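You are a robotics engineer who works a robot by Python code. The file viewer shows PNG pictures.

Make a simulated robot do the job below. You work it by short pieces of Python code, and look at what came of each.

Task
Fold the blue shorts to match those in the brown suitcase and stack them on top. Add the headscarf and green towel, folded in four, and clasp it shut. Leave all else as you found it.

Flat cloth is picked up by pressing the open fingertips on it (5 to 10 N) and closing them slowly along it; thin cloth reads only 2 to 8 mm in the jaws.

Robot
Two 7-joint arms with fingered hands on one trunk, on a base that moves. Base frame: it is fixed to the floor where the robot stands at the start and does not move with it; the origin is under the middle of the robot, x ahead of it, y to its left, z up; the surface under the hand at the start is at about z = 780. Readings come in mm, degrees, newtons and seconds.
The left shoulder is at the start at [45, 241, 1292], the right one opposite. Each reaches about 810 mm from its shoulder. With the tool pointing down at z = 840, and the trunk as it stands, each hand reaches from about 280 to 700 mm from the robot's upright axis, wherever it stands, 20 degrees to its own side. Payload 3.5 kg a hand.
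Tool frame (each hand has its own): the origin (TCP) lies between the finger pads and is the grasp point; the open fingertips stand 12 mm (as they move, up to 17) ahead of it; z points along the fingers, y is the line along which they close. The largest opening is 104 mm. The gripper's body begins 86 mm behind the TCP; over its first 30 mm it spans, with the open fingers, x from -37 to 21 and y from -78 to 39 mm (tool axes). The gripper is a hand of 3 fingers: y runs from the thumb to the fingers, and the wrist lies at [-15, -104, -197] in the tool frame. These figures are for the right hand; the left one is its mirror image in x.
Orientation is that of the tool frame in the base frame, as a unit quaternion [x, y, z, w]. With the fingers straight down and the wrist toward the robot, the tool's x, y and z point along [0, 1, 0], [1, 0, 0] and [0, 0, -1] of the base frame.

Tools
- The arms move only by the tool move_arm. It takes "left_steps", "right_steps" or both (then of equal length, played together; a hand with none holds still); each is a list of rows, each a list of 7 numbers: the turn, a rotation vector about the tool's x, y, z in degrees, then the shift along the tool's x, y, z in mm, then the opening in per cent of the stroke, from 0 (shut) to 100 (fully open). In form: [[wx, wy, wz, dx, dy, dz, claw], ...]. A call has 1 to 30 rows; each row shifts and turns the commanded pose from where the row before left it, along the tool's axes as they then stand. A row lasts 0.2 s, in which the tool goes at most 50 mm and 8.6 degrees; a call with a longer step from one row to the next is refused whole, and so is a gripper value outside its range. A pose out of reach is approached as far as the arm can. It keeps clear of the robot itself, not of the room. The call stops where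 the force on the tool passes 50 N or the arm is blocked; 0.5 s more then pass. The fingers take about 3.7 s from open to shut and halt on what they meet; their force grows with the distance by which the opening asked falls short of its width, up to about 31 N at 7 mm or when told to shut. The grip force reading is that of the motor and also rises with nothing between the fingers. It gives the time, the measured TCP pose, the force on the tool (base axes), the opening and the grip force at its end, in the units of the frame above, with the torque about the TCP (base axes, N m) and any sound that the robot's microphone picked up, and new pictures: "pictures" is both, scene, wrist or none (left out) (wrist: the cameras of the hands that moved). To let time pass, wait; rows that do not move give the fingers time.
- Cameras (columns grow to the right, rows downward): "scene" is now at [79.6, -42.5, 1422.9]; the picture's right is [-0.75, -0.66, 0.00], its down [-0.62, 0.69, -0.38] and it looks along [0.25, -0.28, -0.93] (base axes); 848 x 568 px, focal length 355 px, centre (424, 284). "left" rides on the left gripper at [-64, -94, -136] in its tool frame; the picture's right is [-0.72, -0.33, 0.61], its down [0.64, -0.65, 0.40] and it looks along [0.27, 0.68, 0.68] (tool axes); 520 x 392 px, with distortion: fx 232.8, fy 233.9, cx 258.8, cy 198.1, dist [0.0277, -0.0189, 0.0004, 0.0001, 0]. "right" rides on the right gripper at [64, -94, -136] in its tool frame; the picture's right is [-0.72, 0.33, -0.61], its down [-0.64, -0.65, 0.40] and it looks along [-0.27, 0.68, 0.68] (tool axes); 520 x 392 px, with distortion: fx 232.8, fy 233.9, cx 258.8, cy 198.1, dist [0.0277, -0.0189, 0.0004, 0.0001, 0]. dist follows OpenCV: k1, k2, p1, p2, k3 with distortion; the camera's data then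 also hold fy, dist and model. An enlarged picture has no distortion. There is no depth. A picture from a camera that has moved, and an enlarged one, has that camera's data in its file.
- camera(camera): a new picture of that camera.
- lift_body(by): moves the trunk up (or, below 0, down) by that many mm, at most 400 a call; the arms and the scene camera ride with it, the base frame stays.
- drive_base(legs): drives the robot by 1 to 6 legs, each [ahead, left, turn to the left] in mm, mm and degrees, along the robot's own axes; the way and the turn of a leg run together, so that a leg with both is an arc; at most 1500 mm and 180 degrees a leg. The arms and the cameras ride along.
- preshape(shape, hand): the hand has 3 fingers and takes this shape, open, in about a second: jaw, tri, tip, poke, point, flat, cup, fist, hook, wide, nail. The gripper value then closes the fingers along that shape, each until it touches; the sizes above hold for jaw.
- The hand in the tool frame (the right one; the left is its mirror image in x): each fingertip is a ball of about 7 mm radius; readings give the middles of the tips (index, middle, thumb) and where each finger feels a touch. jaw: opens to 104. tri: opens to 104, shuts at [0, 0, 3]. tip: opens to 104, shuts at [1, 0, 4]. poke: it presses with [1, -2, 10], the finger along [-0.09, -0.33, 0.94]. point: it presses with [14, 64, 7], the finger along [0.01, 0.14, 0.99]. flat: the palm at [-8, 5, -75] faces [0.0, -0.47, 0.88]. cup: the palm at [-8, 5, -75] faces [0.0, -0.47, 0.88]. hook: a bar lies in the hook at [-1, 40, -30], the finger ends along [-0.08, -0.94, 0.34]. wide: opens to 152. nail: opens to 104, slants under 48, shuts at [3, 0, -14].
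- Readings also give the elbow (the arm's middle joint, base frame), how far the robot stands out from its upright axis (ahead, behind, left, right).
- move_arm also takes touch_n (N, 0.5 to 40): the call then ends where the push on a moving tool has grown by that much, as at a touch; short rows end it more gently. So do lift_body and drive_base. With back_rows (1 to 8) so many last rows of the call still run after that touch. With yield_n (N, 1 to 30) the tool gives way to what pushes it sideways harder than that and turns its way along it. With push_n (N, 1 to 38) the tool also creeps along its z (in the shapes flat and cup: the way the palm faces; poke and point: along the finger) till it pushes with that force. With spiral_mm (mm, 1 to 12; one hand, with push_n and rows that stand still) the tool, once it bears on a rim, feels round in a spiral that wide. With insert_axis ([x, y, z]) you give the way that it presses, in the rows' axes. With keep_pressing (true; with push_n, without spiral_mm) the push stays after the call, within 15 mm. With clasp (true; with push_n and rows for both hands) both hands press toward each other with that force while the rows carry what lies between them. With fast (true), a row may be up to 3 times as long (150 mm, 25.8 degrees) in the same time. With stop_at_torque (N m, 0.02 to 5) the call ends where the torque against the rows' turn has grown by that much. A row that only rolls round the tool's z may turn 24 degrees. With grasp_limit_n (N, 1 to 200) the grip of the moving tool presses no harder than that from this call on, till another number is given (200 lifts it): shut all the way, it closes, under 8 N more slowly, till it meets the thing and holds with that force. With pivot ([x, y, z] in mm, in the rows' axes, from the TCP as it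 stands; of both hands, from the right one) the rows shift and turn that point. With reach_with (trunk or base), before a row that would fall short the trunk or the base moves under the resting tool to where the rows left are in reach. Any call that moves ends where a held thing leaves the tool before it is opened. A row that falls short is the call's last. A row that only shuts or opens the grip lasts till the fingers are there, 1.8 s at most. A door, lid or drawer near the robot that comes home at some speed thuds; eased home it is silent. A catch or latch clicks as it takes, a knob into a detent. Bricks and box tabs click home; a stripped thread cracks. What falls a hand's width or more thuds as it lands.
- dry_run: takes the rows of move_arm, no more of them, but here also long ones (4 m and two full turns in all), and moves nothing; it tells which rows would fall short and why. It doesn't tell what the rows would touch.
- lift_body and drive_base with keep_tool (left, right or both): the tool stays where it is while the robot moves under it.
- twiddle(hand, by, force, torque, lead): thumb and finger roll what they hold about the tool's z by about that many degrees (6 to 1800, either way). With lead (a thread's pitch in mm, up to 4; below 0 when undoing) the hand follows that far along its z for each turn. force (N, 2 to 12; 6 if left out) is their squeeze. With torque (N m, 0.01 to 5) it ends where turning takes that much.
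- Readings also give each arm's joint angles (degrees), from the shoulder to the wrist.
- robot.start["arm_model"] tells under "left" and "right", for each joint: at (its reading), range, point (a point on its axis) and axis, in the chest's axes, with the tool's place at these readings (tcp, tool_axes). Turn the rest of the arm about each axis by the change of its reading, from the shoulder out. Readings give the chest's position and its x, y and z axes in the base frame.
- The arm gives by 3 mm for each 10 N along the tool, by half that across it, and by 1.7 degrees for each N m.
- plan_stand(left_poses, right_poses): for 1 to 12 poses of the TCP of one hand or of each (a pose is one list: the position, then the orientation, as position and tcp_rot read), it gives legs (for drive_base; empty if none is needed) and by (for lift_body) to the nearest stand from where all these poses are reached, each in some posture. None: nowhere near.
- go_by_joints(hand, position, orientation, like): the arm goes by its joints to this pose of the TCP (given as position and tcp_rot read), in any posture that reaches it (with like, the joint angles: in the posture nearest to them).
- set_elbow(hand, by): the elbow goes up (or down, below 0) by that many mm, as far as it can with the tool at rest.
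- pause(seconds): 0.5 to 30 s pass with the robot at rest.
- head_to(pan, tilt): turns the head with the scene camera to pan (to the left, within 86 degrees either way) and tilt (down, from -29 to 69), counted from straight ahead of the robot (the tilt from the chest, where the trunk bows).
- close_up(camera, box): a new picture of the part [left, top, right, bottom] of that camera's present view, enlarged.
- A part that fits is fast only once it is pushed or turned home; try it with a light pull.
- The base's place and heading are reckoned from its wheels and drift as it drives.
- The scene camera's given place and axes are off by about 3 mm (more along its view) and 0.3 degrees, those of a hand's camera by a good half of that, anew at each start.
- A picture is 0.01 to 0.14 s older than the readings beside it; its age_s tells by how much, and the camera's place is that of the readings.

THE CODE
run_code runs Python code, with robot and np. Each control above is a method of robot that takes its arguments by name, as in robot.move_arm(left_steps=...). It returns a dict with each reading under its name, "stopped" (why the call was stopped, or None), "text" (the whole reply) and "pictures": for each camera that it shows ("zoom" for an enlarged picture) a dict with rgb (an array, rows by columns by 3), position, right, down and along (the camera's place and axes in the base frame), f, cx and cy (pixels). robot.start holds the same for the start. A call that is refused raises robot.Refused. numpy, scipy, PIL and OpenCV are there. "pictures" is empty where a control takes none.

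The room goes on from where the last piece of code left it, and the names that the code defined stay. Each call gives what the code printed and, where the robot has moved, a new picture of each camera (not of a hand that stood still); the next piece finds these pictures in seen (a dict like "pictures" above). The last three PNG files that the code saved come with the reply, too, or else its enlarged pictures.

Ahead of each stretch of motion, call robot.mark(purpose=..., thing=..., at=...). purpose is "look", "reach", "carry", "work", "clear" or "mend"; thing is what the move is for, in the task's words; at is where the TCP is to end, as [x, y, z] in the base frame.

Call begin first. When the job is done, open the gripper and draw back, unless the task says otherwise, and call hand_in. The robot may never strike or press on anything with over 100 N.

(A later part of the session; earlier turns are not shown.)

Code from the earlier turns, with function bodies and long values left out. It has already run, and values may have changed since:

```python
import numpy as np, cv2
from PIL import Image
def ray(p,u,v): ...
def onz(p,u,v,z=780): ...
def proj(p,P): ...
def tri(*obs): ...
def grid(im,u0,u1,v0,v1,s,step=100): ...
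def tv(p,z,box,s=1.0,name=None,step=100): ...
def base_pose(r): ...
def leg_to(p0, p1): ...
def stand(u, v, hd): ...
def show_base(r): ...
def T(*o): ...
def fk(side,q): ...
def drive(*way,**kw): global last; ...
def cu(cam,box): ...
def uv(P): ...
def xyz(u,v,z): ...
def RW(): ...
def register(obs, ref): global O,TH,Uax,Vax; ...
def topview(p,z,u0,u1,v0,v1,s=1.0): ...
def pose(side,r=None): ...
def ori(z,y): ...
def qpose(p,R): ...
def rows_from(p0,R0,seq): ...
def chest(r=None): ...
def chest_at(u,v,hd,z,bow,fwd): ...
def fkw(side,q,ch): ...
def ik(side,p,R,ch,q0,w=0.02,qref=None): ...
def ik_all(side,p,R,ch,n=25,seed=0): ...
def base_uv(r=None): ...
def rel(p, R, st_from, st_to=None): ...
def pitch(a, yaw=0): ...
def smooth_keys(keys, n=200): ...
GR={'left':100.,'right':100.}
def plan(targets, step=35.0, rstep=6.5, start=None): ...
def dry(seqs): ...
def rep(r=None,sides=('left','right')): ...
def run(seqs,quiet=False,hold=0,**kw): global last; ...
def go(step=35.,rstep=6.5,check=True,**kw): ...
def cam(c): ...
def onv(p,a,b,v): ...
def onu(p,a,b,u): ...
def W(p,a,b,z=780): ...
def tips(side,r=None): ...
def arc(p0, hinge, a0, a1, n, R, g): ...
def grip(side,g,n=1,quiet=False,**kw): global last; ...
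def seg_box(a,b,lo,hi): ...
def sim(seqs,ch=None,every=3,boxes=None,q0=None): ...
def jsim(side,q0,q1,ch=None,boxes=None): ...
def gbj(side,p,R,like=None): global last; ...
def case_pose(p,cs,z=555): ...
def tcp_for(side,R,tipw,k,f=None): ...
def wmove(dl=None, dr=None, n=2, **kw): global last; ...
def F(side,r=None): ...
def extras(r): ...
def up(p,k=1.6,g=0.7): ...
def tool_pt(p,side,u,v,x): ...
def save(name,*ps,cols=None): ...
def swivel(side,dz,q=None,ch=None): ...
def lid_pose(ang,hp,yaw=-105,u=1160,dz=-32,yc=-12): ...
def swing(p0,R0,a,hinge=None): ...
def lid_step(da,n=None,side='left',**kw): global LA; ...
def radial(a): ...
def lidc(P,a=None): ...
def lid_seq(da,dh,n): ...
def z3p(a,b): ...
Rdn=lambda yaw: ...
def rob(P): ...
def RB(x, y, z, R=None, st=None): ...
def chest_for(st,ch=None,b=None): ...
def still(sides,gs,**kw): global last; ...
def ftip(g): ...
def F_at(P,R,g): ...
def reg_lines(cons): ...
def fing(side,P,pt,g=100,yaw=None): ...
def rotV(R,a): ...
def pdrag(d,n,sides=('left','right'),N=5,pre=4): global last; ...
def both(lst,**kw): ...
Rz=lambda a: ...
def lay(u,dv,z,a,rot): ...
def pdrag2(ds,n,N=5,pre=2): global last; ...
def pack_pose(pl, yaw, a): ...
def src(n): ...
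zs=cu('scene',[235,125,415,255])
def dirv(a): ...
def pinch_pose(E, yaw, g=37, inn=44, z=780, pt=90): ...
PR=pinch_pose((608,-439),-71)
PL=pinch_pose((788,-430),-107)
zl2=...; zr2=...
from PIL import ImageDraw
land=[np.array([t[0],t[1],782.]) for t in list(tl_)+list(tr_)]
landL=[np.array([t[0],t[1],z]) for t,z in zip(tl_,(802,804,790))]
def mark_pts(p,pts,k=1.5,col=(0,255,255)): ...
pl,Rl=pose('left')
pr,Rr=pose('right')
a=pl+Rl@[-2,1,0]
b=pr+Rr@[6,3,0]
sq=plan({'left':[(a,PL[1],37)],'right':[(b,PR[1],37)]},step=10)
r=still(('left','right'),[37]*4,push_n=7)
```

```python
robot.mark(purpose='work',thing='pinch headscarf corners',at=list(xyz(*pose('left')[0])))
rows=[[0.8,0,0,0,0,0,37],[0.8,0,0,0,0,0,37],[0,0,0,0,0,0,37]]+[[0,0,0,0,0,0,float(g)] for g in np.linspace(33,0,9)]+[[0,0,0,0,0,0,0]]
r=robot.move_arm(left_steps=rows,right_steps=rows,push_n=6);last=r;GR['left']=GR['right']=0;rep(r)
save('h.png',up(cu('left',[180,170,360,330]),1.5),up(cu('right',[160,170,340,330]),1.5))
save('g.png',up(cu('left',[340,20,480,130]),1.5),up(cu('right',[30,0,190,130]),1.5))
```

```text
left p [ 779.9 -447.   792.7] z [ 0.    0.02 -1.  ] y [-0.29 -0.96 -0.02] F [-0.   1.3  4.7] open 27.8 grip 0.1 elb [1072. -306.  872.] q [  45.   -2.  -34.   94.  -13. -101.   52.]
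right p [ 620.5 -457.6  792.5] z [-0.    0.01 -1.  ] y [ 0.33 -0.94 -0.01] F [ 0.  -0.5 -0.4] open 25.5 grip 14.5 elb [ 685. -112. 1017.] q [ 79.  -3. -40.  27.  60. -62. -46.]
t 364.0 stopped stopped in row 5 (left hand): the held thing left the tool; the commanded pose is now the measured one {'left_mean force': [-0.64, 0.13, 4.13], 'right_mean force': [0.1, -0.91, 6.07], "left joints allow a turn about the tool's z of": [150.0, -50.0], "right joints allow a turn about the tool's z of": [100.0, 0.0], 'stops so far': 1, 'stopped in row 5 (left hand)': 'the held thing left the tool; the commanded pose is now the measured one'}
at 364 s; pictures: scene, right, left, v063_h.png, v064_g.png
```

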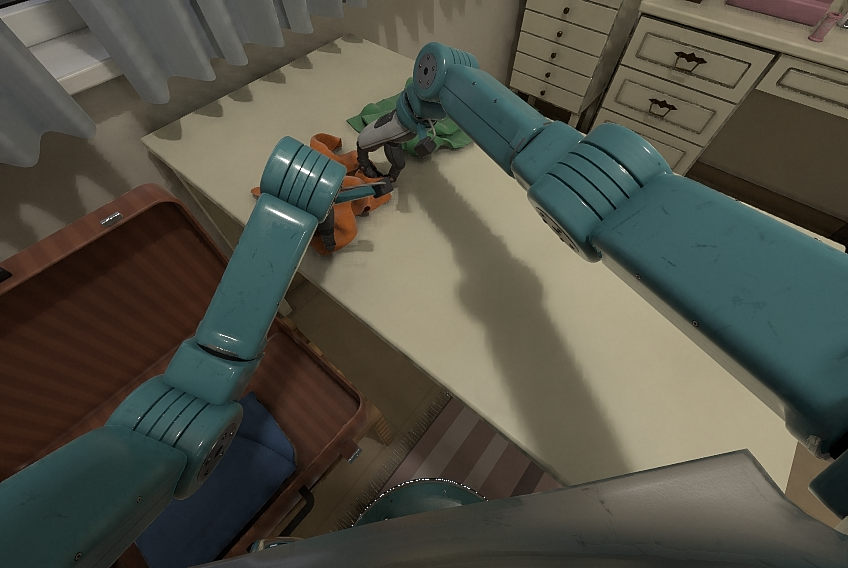

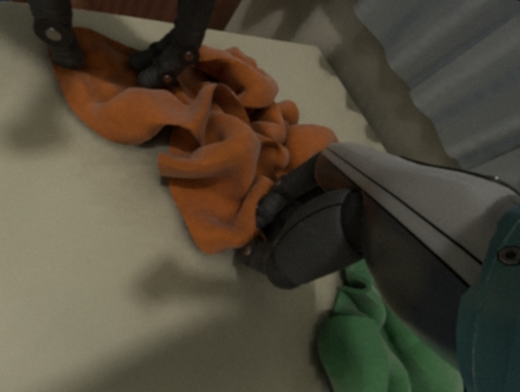

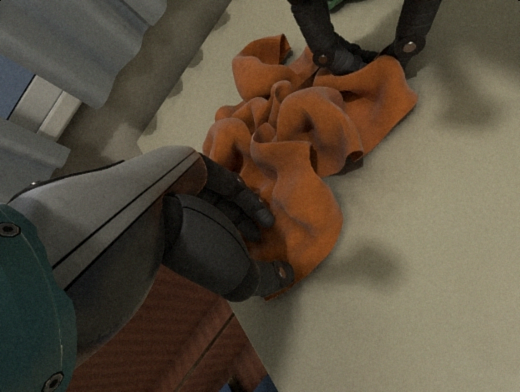

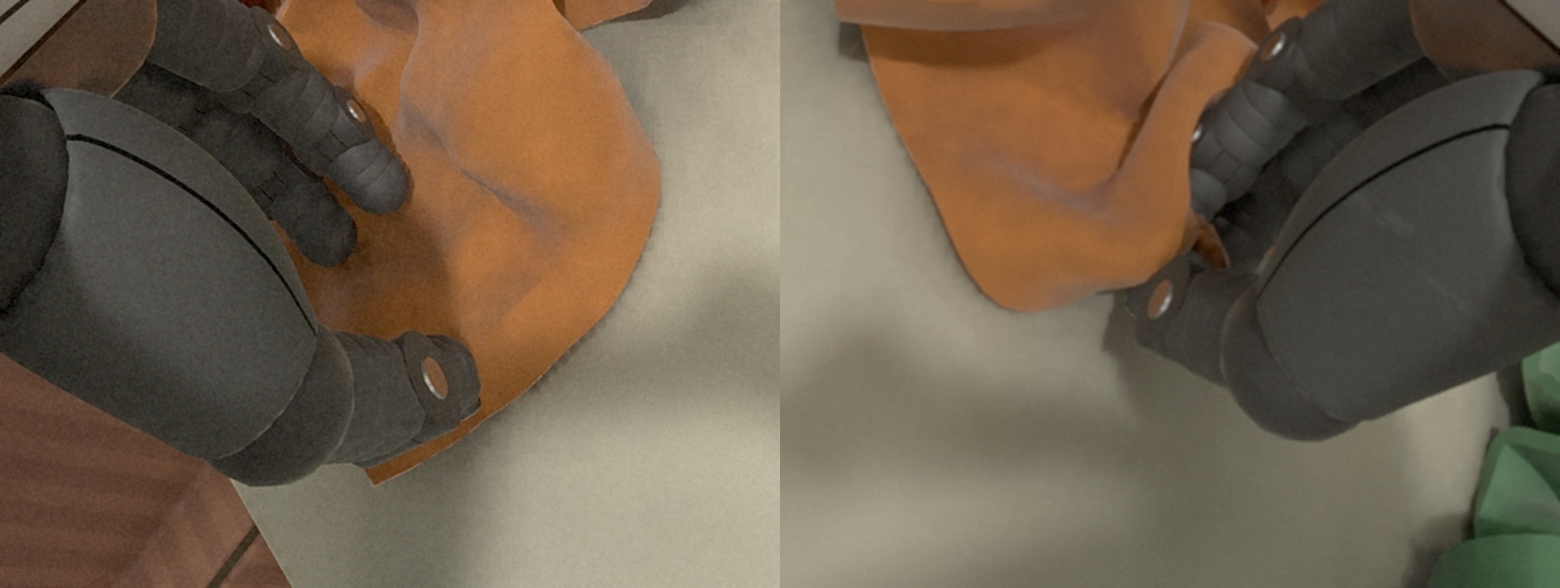

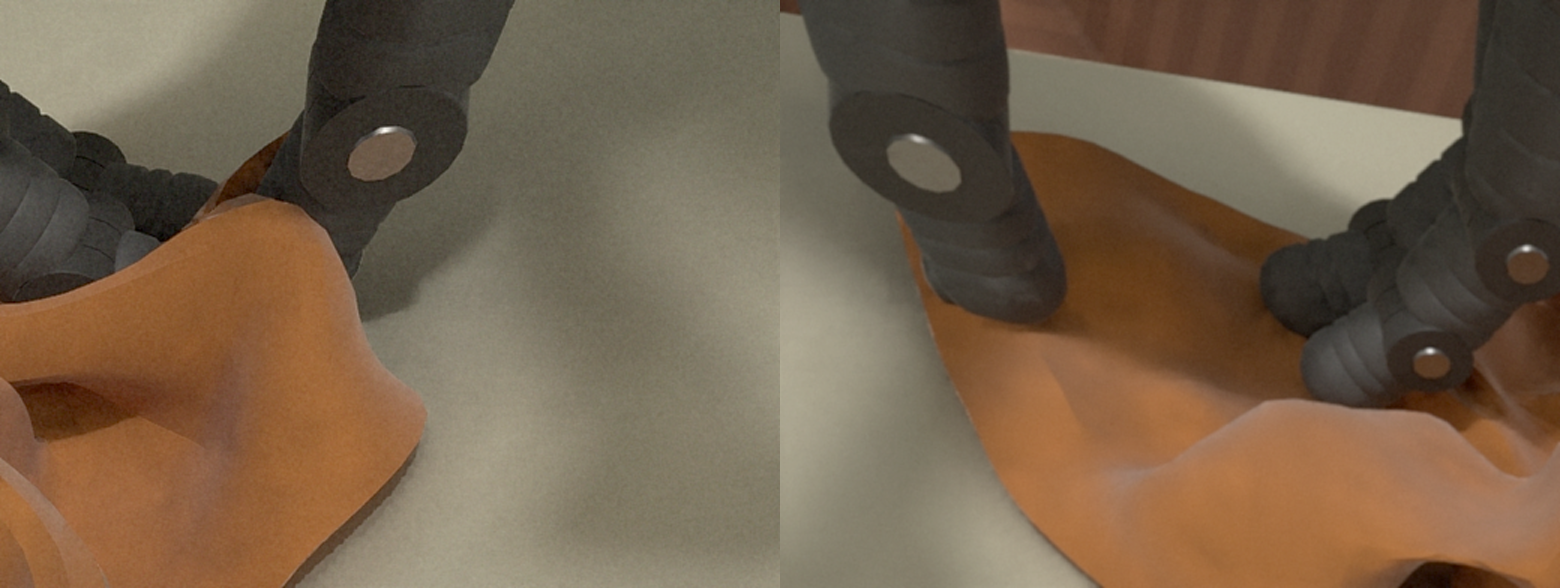

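```python
print(last['text'])
c=robot.camera(camera='right');print(c['text'])
save('g.png',up(cu('right',[35,20,115,90]),1.5),up(cu('left',[330,20,440,110]),1.5))
save('zs.png',up(cu('scene',[300,150,440,270]),1.5))
```

```text
t: 364.0
left_position: [479.8, -697.8, 792.7]
left_tcp_rot: [0.928, -0.373, 0.002, -0.01]
left_ft_force: [0.6, 1.2, 4.7]
left_mean force: [-0.64, 0.13, 4.13]
left_ft_torque: [-0.12, 0.04, 0.02]
left_opening: 27.8
left_grip_force: 0.1
left_shape: jaw
left_fingertips: [[-6.0, 21.4, 4.0], [11.0, 21.6, 4.4], [-0.2, -22.5, 3.0]]
left_joint angles: [44.9, -1.6, -34.2, 93.7, -13.0, -101.1, 52.0]
left_elbow: [804.0, -704.0, 872.0]
right_position: [332.8, -635.4, 792.5]
right_tcp_rot: [0.998, -0.066, 0.001, -0.007]
right_ft_force: [-0.2, -0.5, -0.4]
right_mean force: [0.1, -0.91, 6.07]
right_ft_torque: [0.01, -0.05, 0.0]
right_opening: 25.5
right_grip_force: 14.5
right_shape: jaw
right_fingertips: [[5.5, 14.1, 1.7], [-11.4, 17.0, 1.9], [0.7, -5.8, -1.2]]
right_joint angles: [79.4, -3.2, -39.5, 27.3, 60.0, -62.5, -46.0]
right_elbow: [546.0, -356.0, 1017.0]
left joints allow a turn about the tool's z of: [150.0, -50.0]
right joints allow a turn about the tool's z of: [100.0, 0.0]
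trunk travel left (down, up): [-211.0, 544.0]
robot x, y, heading: [976.4, -399.7, -157.1]
stands out: [730.0, 240.0, 300.0, 300.0]
chest position: [907.1, -426.2, 1116.6]
chest axes: [[-0.9009, -0.3801, -0.2097], [0.3888, -0.9213, 0.0001], [-0.1932, -0.0815, 0.9778]]
head pan, tilt: [-9.9, 58.0]
stops so far: 1
stopped in row 5 (left hand): the held thing left the tool; the commanded pose is now the measured one
taken
at 364 s; pictures: v065_g.png, v066_zs.png
```

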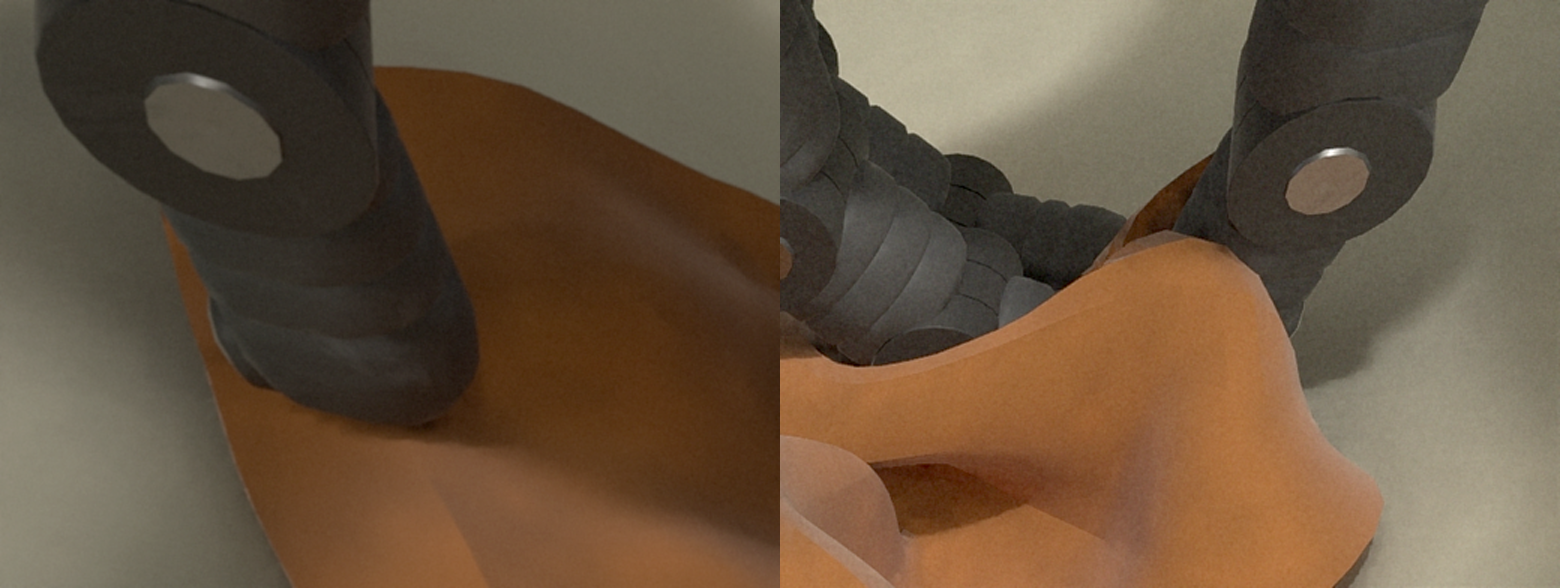

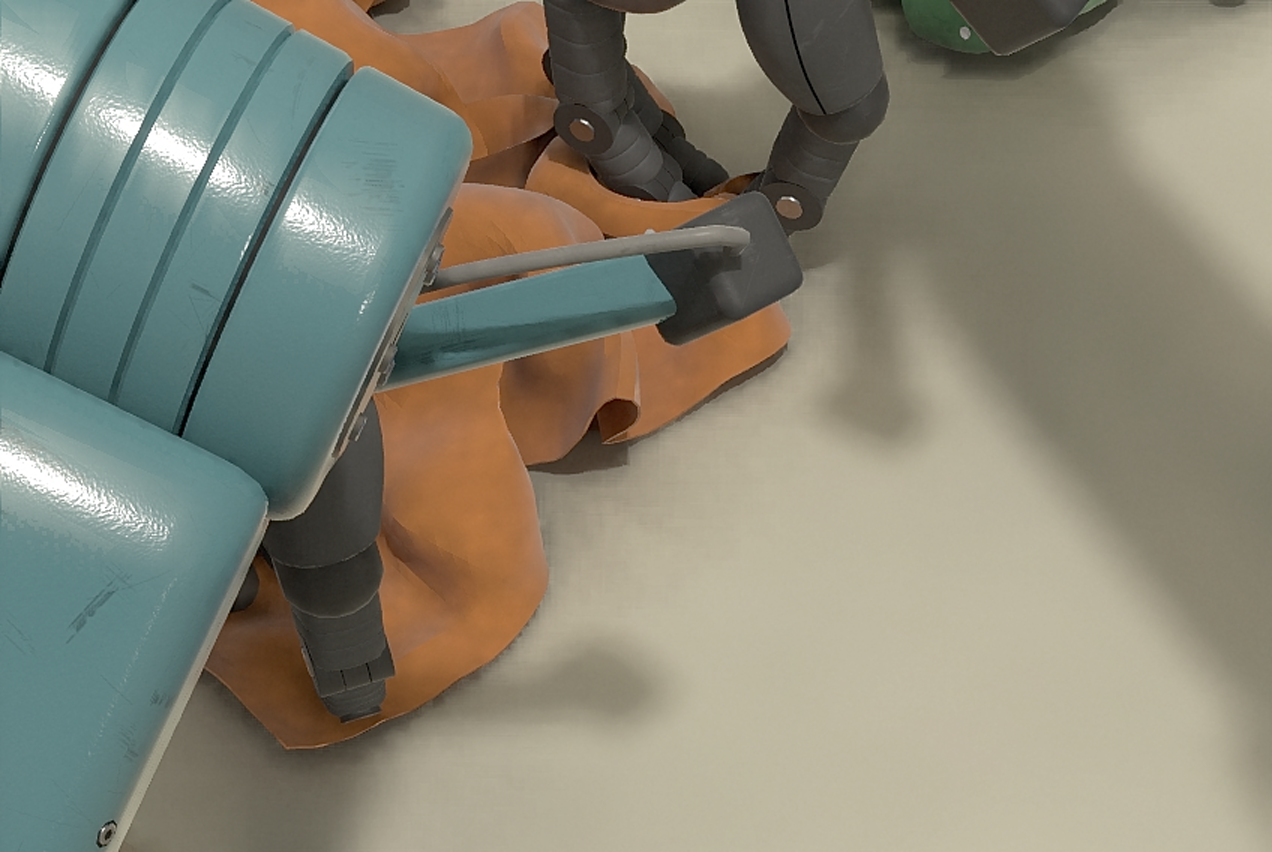

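```python
rows=[[-0.9,0,0,0,0,0,27],[0,0,0,0,0,0,27],[0,0,0,0,0,0,27]]+[[0,0,0,0,0,0,float(g)] for g in np.linspace(24,0,7)]+[[0,0,0,0,0,0,0]]
r=robot.move_arm(left_steps=rows,push_n=7);last=r;GR['left']=0;rep(r)
print(r['left_fingertips'],r['right_fingertips'])
save('h.png',up(cu('left',[180,170,360,330]),1.5),up(cu('right',[35,10,145,100]),1.5))
```

```text
left p [ 779.2 -447.9  790.9] z [-0.01 -0.   -1.  ] y [-0.29 -0.96  0.  ] F [ 0.6 -0.4  7.6] open 4.3 grip 31.0 elb [1075. -305.  870.] q [  44.   -1.  -35.   94.  -14. -100.   52.]
right p [ 620.  -457.9  792.2] z [-0.    0.01 -1.  ] y [ 0.33 -0.94 -0.01] F [-0.3 -0.1 -0.3] open 16.5 grip 0.8 elb [ 685. -113. 1019.] q [ 80.  -4. -39.  26.  60. -62. -47.]
t 367.9 stopped None {'left_mean force': [-0.31, 0.26, 6.34], 'right_mean force': [-0.2, -0.11, -0.33], "left joints allow a turn about the tool's z of": [150.0, -60.0], 'stops so far': 1}
[[-6.9, 7.0, 3.4], [11.1, 4.8, 1.7], [-0.8, -4.0, 0.9]] [[5.5, 14.0, 2.6], [-10.7, 16.0, 3.6], [0.0, -14.3, 2.8]]
at 368 s; pictures: scene, right, left, v067_h.png
```

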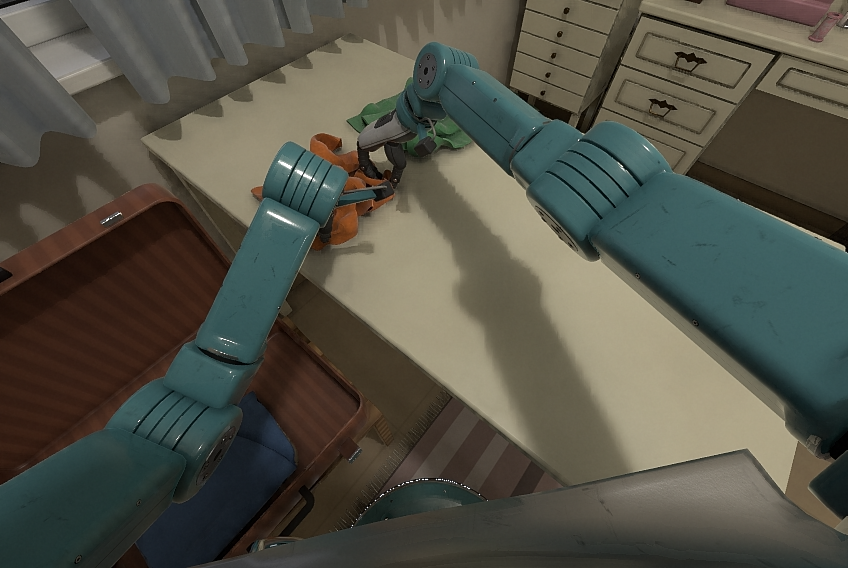

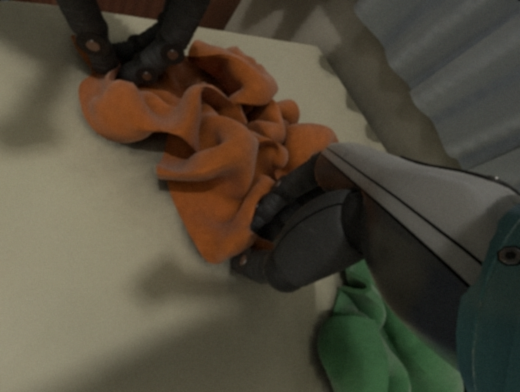

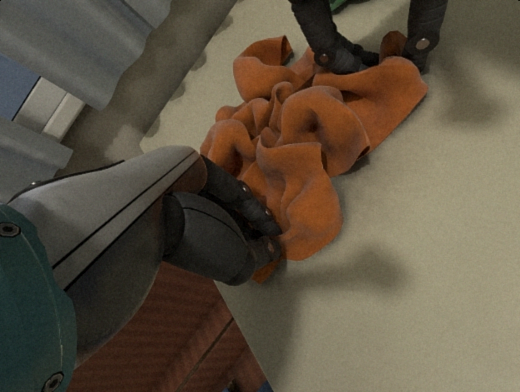

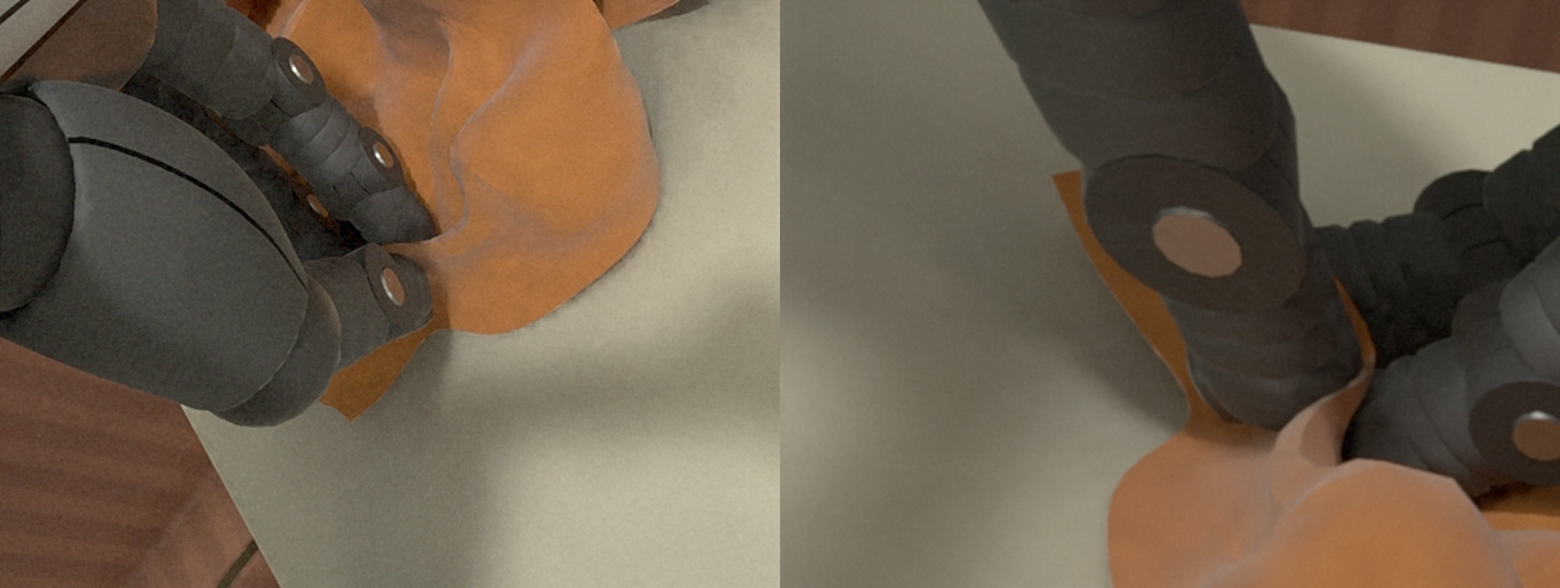

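```python
rows=[[0,0,0,0,0,0,float(g)] for g in (12,8,4,0,0)]
r=robot.move_arm(right_steps=rows,push_n=4);last=r;GR['right']=0;rep(r)
print(r['left_fingertips'],r['right_fingertips'])
save('h.png',up(cu('right',[160,170,340,330]),1.5),up(cu('left',[330,20,440,110]),1.5))
```

```text
left p [ 779.8 -448.2  790.9] z [-0.01  0.   -1.  ] y [-0.29 -0.96  0.  ] F [ 0.  -0.7  6.9] open 4.1 grip 31.1 elb [1075. -306.  870.] q [  44.   -1.  -35.   94.  -14. -100.   52.]
right p [ 620.4 -458.8  791.2] z [-0.    0.01 -1.  ] y [ 0.33 -0.94 -0.01] F [-1.5 -0.2  4.5] open 4.9 grip 31.2 elb [ 687. -114. 1020.] q [ 80.  -4. -39.  25.  60. -62. -47.]
t 370.2 stopped None {'left_mean force': [-0.32, -0.58, 7.19], 'right_mean force': [-0.53, 0.26, 4.81], 'right_touch': [[9.2, 8.0, 11.1], None, None], "right joints allow a turn about the tool's z of": [90.0, 0.0], 'stops so far': 1}
[[-6.9, 7.0, 3.4], [12.5, 4.6, 2.0], [-0.4, -2.3, 0.1]] [[4.4, 7.7, 3.9], [-11.5, 5.4, 1.2], [0.2, -3.9, 1.0]]
at 370 s; pictures: scene, right, v068_h.png
```

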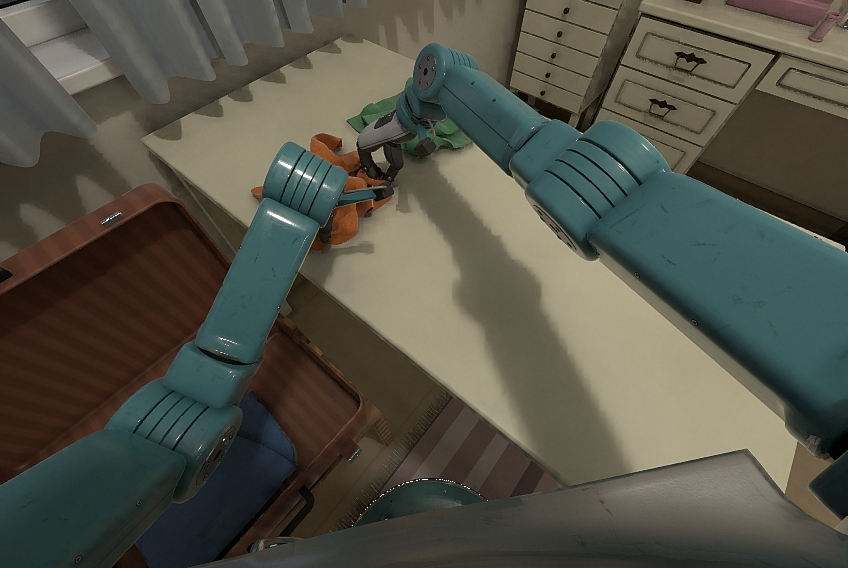

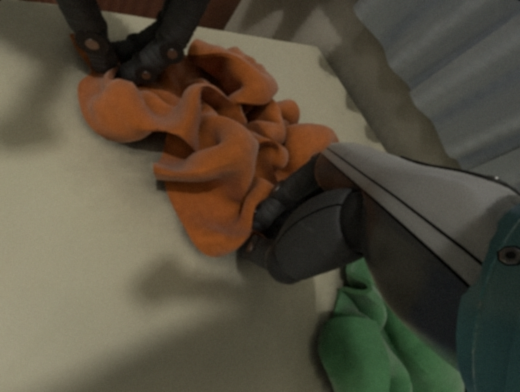

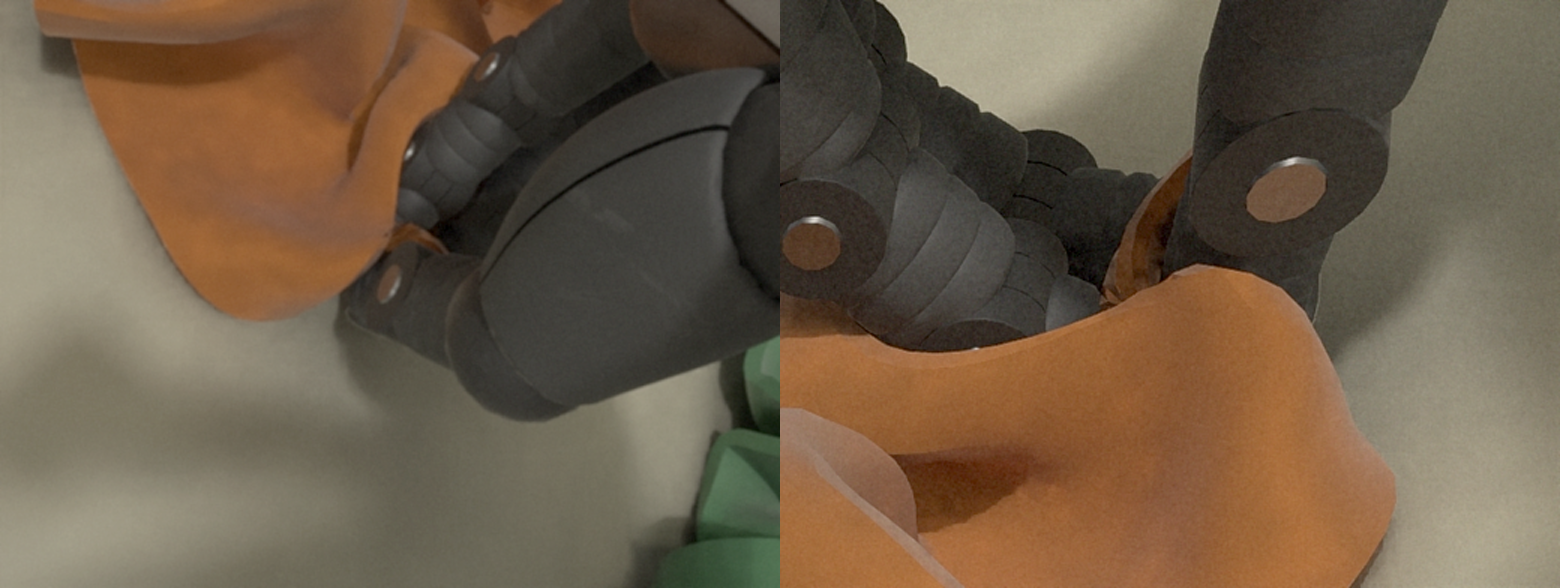

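```python
pl,Rl=pose('left');pr,Rr=pose('right')
tl=RB(560,105,1020,pitch(58,-10));tr=RB(570,-185,1020,pitch(58,20))
sq=plan({'left':[(pl+[0,5,40],pitch(86,-109),0),(*tl,0)],'right':[(pr+[0,12,40],pitch(86,-74),0),(*tr,0)]},step=28,rstep=5)
sim(sq,every=0)
if dry(sq):
    robot.mark(purpose='work',thing='spread the headscarf',at=list(xyz(*tl[0])))
    r=run(sq,hold=1)
    save('s.png',up(cu('scene',[220,60,620,330]),1.6))
```

```text
left min clear 187 max err 0.0 min margin 11 q end [ 52.  14. -28. 131.   6. -95.  28.] elbow [1119. -381.  902.]
right min clear 136 max err 0.0 min margin 15 q end [ 48.  31. -14. 129.  34. -80.  20.] elbow [616.  92. 916.]
DRY: every row is in reach
left p [ 804.4 -452.9 1016.1] z [-0.4  -0.33 -0.85] y [-0.66 -0.54  0.52] F [1.  0.5 0.3] open 1.7 grip 31.0 elb [1130. -396.  912.] q [ 54.  18. -31. 131.   8. -94.  33.]
right p [ 579.  -271.9 1018.1] z [-0.18 -0.49 -0.85] y [-0.3  -0.8   0.52] F [-0.9  0.1 -1. ] open 3.2 grip 30.7 elb [607. 100. 924.] q [ 49.  34. -16. 129.  34. -79.  22.]
t 373.1 stopped None {"left joints allow a turn about the tool's z of": [240.0, -70.0], "right joints allow a turn about the tool's z of": [90.0, -220.0], 'stops so far': 1}
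at 373 s; pictures: scene, right, left, v069_s.png
```

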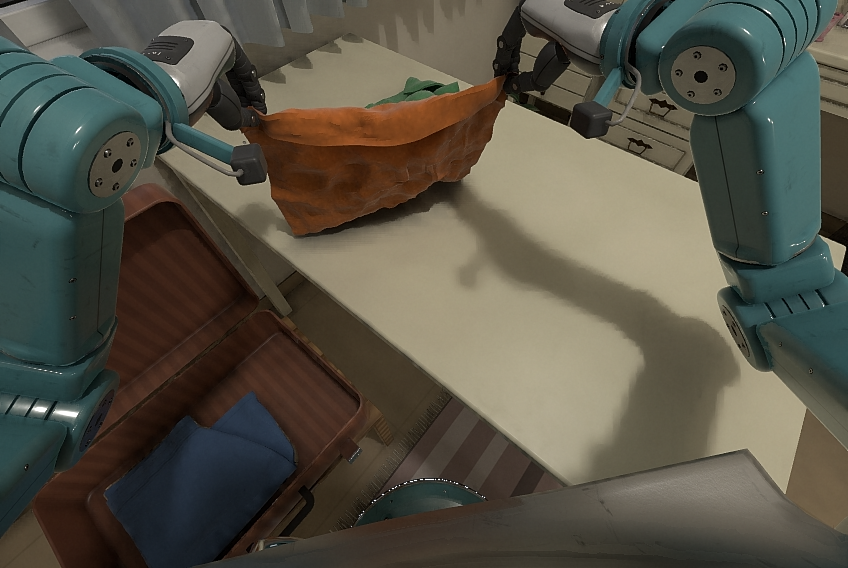

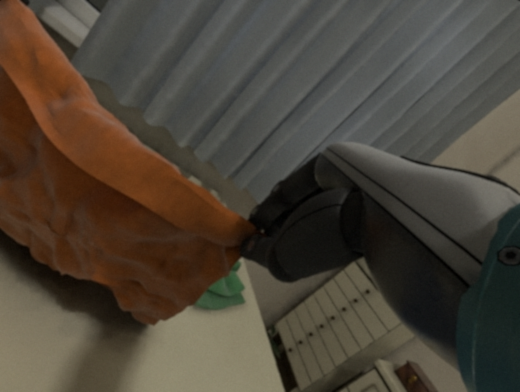

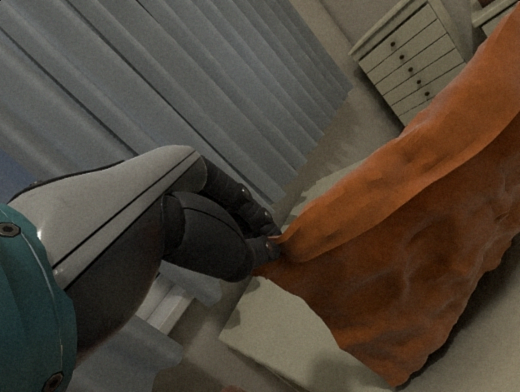

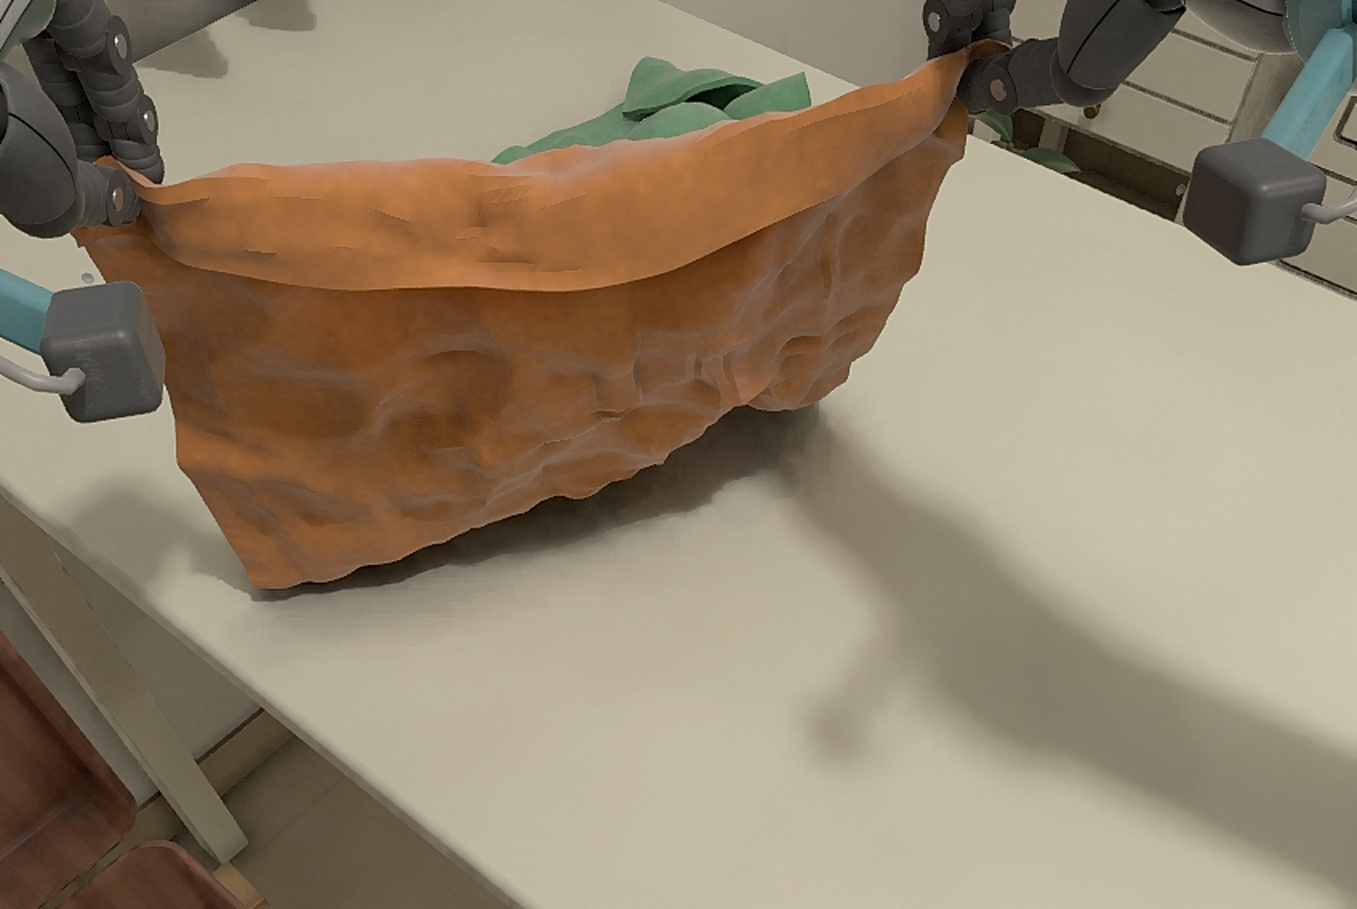

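```python
zs3=cu('scene',[220,60,540,270]);zl3=cu('left',[250,0,520,392]);zr3=cu('right',[0,0,270,330])
save('s.png',up(zs3,1.6));save('l.png',up(zl3,2.2));save('r.png',up(zr3,2.2))
```

```text
at 374 s; pictures: v070_s.png, v071_l.png, v072_r.png
```

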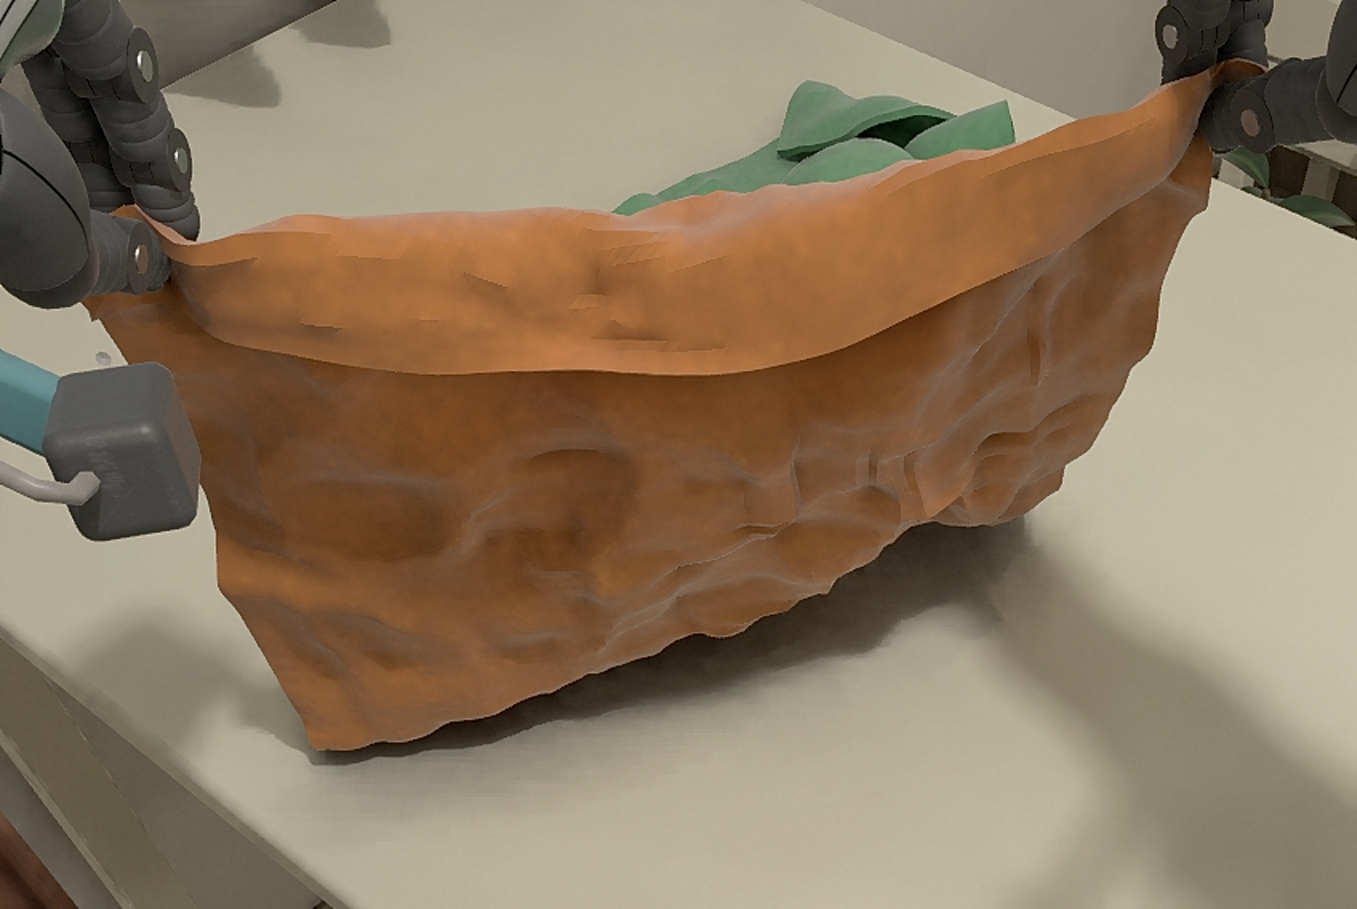

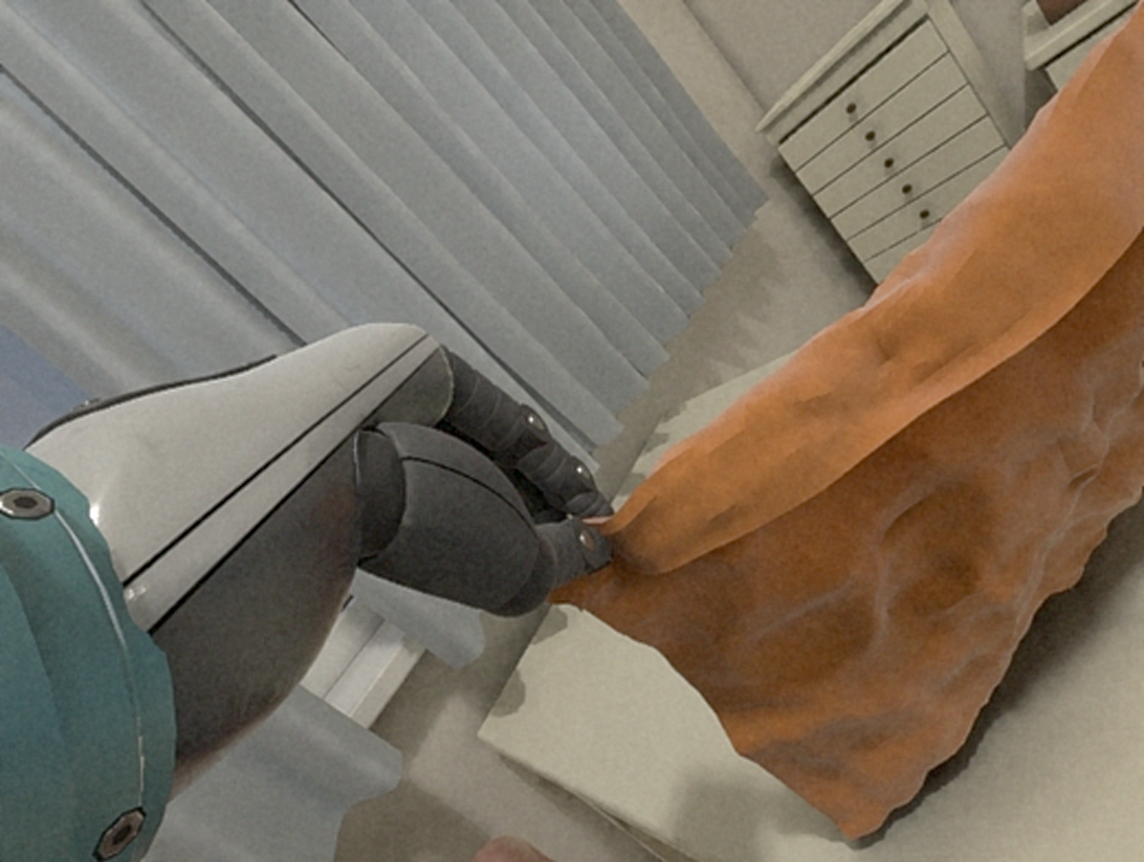

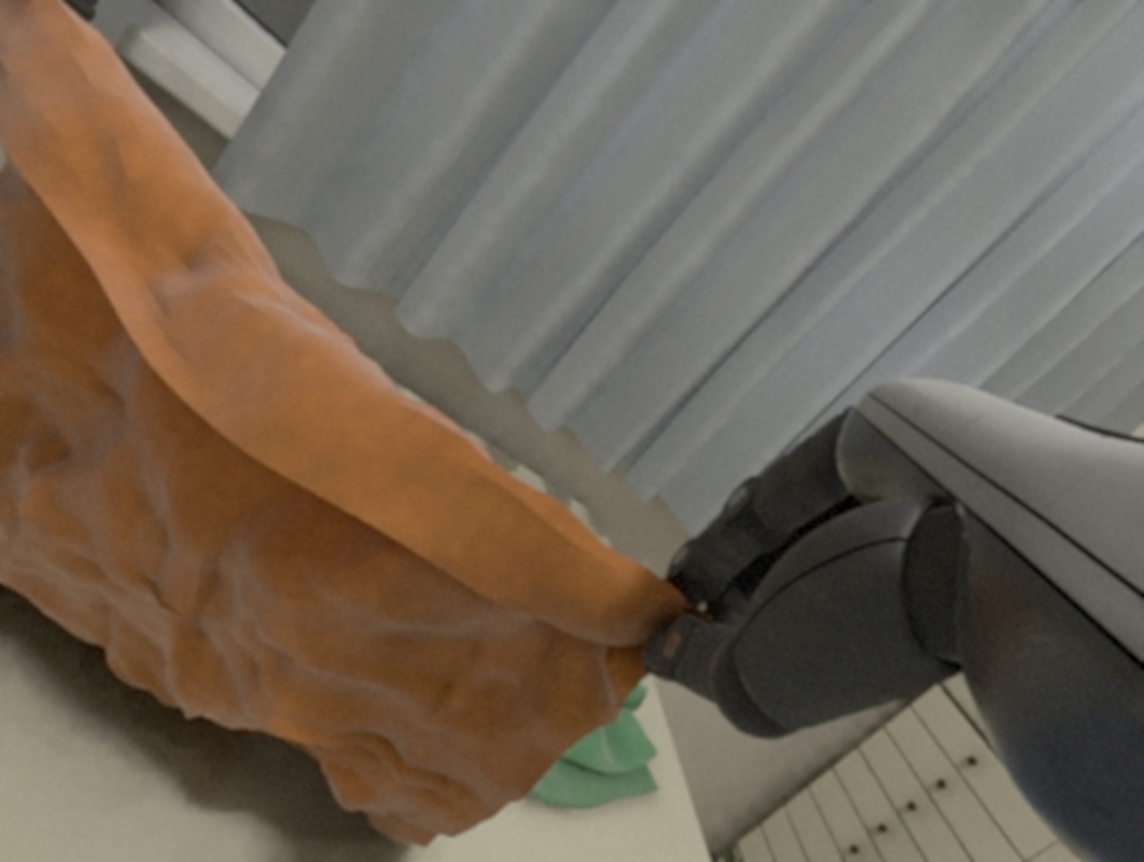

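```python
def ray_uv(p,u,v):
    o=uv(np.array(p['position']));d=W(p,u,v,o[2]-100)-o
    d2=np.array(p['right'])*(u-p['cx'])/p['f']+np.array(p['down'])*(v-p['cy'])/p.get('fy',p['f'])+np.array(p['along'])
    d=uv(np.array(p['position'])+d2*100)-o
    return o,d/np.linalg.norm(d)
def curve3d(pa,A,pb,B,rng=(150,1000)):
    B=np.array(B,float);Bd=np.concatenate([np.linspace(B[i],B[i+1],60) for i in range(len(B)-1)])
    out=[]
    for a in A:
        o,d=ray_uv(pa,*a);ts=np.arange(*rng,1.);P=o+ts[:,None]*d
        px,Z=proj(pb,np.array([xyz(*q) for q in P]))
        D=np.linalg.norm(px[:,None]-Bd[None],axis=2).min(1);D[Z<20]=1e9
        i=D.argmin();out.append((*P[i],D[i]))
    return np.array(out)
A=np.array([(215,340),(300,360),(420,374),(560,370),(700,375),(830,352),(940,303),(1060,250),(1170,175)])/1.6
B=np.array([(0,140),(50,205),(100,280),(140,345),(200,415),(280,472),(380,530),(490,597),(600,645),(650,635),(685,605)])/2.2
C=curve3d(zs3,A,zr3,B);print(C)
B2=np.array([(610,555),(650,575),(700,555),(800,505),(900,432),(1000,365),(1075,305),(1143,228)])/2.2
C2=curve3d(zs3,A,zl3,B2);print(C2)
pl=pose('left')[0];pr=pose('right')[0]
for c in (C,):
    P=np.vstack([pl,c[:,:3],pr]);print(np.linalg.norm(np.diff(P,axis=0),axis=1),np.linalg.norm(np.diff(P,axis=0),axis=1).sum(),np.linalg.norm(pl-pr))
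print(T((zs3,315/1.6,750/1.6),(zl3,850/2.2,838/2.2)),W(zs3,1000/1.6,522/1.6,790))
```

```text
[[ 622.5 -847.7  712.8   22.2]
 [ 591.1 -819.8  695.1   10.5]
 [ 579.4 -716.1  728.5    0.1]
 [ 627.6 -528.5  847.9    0.2]
 [ 728.6 -334.7  996.3    0.1]
 [ 725.6 -291.1 1022.     0.2]
 [ 638.5 -323.3  975.1    0.2]
 [ 607.6 -302.8  985.4    0.3]
 [ 579.5 -285.8 1002.     0.2]]
[[ 796.3 -458.6  987.4    0.1]
 [ 765.5 -475.1  955.7    0.1]
 [ 731.5 -465.5  935.8    0.2]
 [ 621.8 -536.2  840.9    0. ]
 [ 619.2 -452.2  877.1    0.1]
 [ 362.4 -610.2  670.1    0.8]
 [ 303.5 -572.1  689.    11.9]
 [ 249.6 -525.1  716.3   24.8]
 [ 200.9 -487.   754.6   41.4]]
[530.   45.6 109.6 227.6 264.1  50.7 104.   38.5  36.8  21.3] 1428.23743774296 289.10620885757544
(array([ 813.8, -475.6,  813.5]), [1.1, 1.1]) [ 528.3 -366.4  790. ]
at 374 s; pictures: none, as the robot has not moved
```

```python
robot.mark(purpose='work',thing='spread the headscarf',at=list(xyz(*(pose('left')[0]+[0,0,150]))))
r=robot.lift_body(by=120);last=r;rep(r)
tl=RB(500,158,1165,pitch(50,-18));tr=RB(500,-158,1165,pitch(50,12))
sq=plan({'left':[(*tl,0)],'right':[(*tr,0)]},step=14,rstep=4)
sim(sq,every=0)
if dry(sq):
    r=run(sq,hold=3)
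    print(chest())
    save('s.png',up(cam('scene'),1.6))
```

```text
left p [ 803.3 -453.6 1134.7] z [-0.4  -0.33 -0.85] y [-0.66 -0.54  0.52] F [1.1 0.5 0.4] open 1.7 grip 31.3 elb [1125. -342. 1022.] q [ 46.  10. -25. 122.   5. -89.  22.]
right p [ 578.3 -273.2 1136.9] z [-0.19 -0.49 -0.85] y [-0.29 -0.8   0.53] F [-0.6 -0.1 -1.2] open 3.2 grip 31.1 elb [ 623.  117. 1058.] q [ 47.  34. -20. 120.  34. -73.  21.]
t 375.7 stopped None {'stops so far': 1}
left min clear 377 max err 0.0 min margin 4 q end [ 36.  21. -10. 140.  22. -85.  17.] elbow [1202. -348. 1002.]
right min clear 253 max err 0.0 min margin 2 q end [ 42.  30. -23. 142.  14. -86.  34.] elbow [ 644.  110. 1033.]
DRY: every row is in reach
left p [ 885.9 -438.2 1166.5] z [-0.55 -0.33 -0.77] y [-0.65 -0.4   0.64] F [-2.7  3.6  0.5] open 1.7 grip 31.1 elb [1208. -352. 1007.] q [ 37.  22. -12. 141.  23. -84.  20.]
right p [ 647.2 -236.  1166.1] z [-0.3  -0.56 -0.77] y [-0.37 -0.68  0.64] F [ 3.1 -4.8 -1.7] open 3.2 grip 30.9 elb [ 643.  108. 1036.] q [ 43.  30. -24. 142.  15. -87.  35.]
t 378.3 stopped None {'left_mean force': [-0.47, 4.44, 0.39], 'right_mean force': [0.69, -5.0, -1.36], "left joints allow a turn about the tool's z of": [240.0, -80.0], "right joints allow a turn about the tool's z of": [70.0, -250.0], 'stops so far': 1}
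(array([1063.5,   16.5, 1236.6]), array([[-0.6,  0.8, -0.1],
       [-0.8, -0.6, -0.1],
       [-0.1, -0. ,  1. ]]))
at 379 s; pictures: scene, right, left, v073_s.png
```

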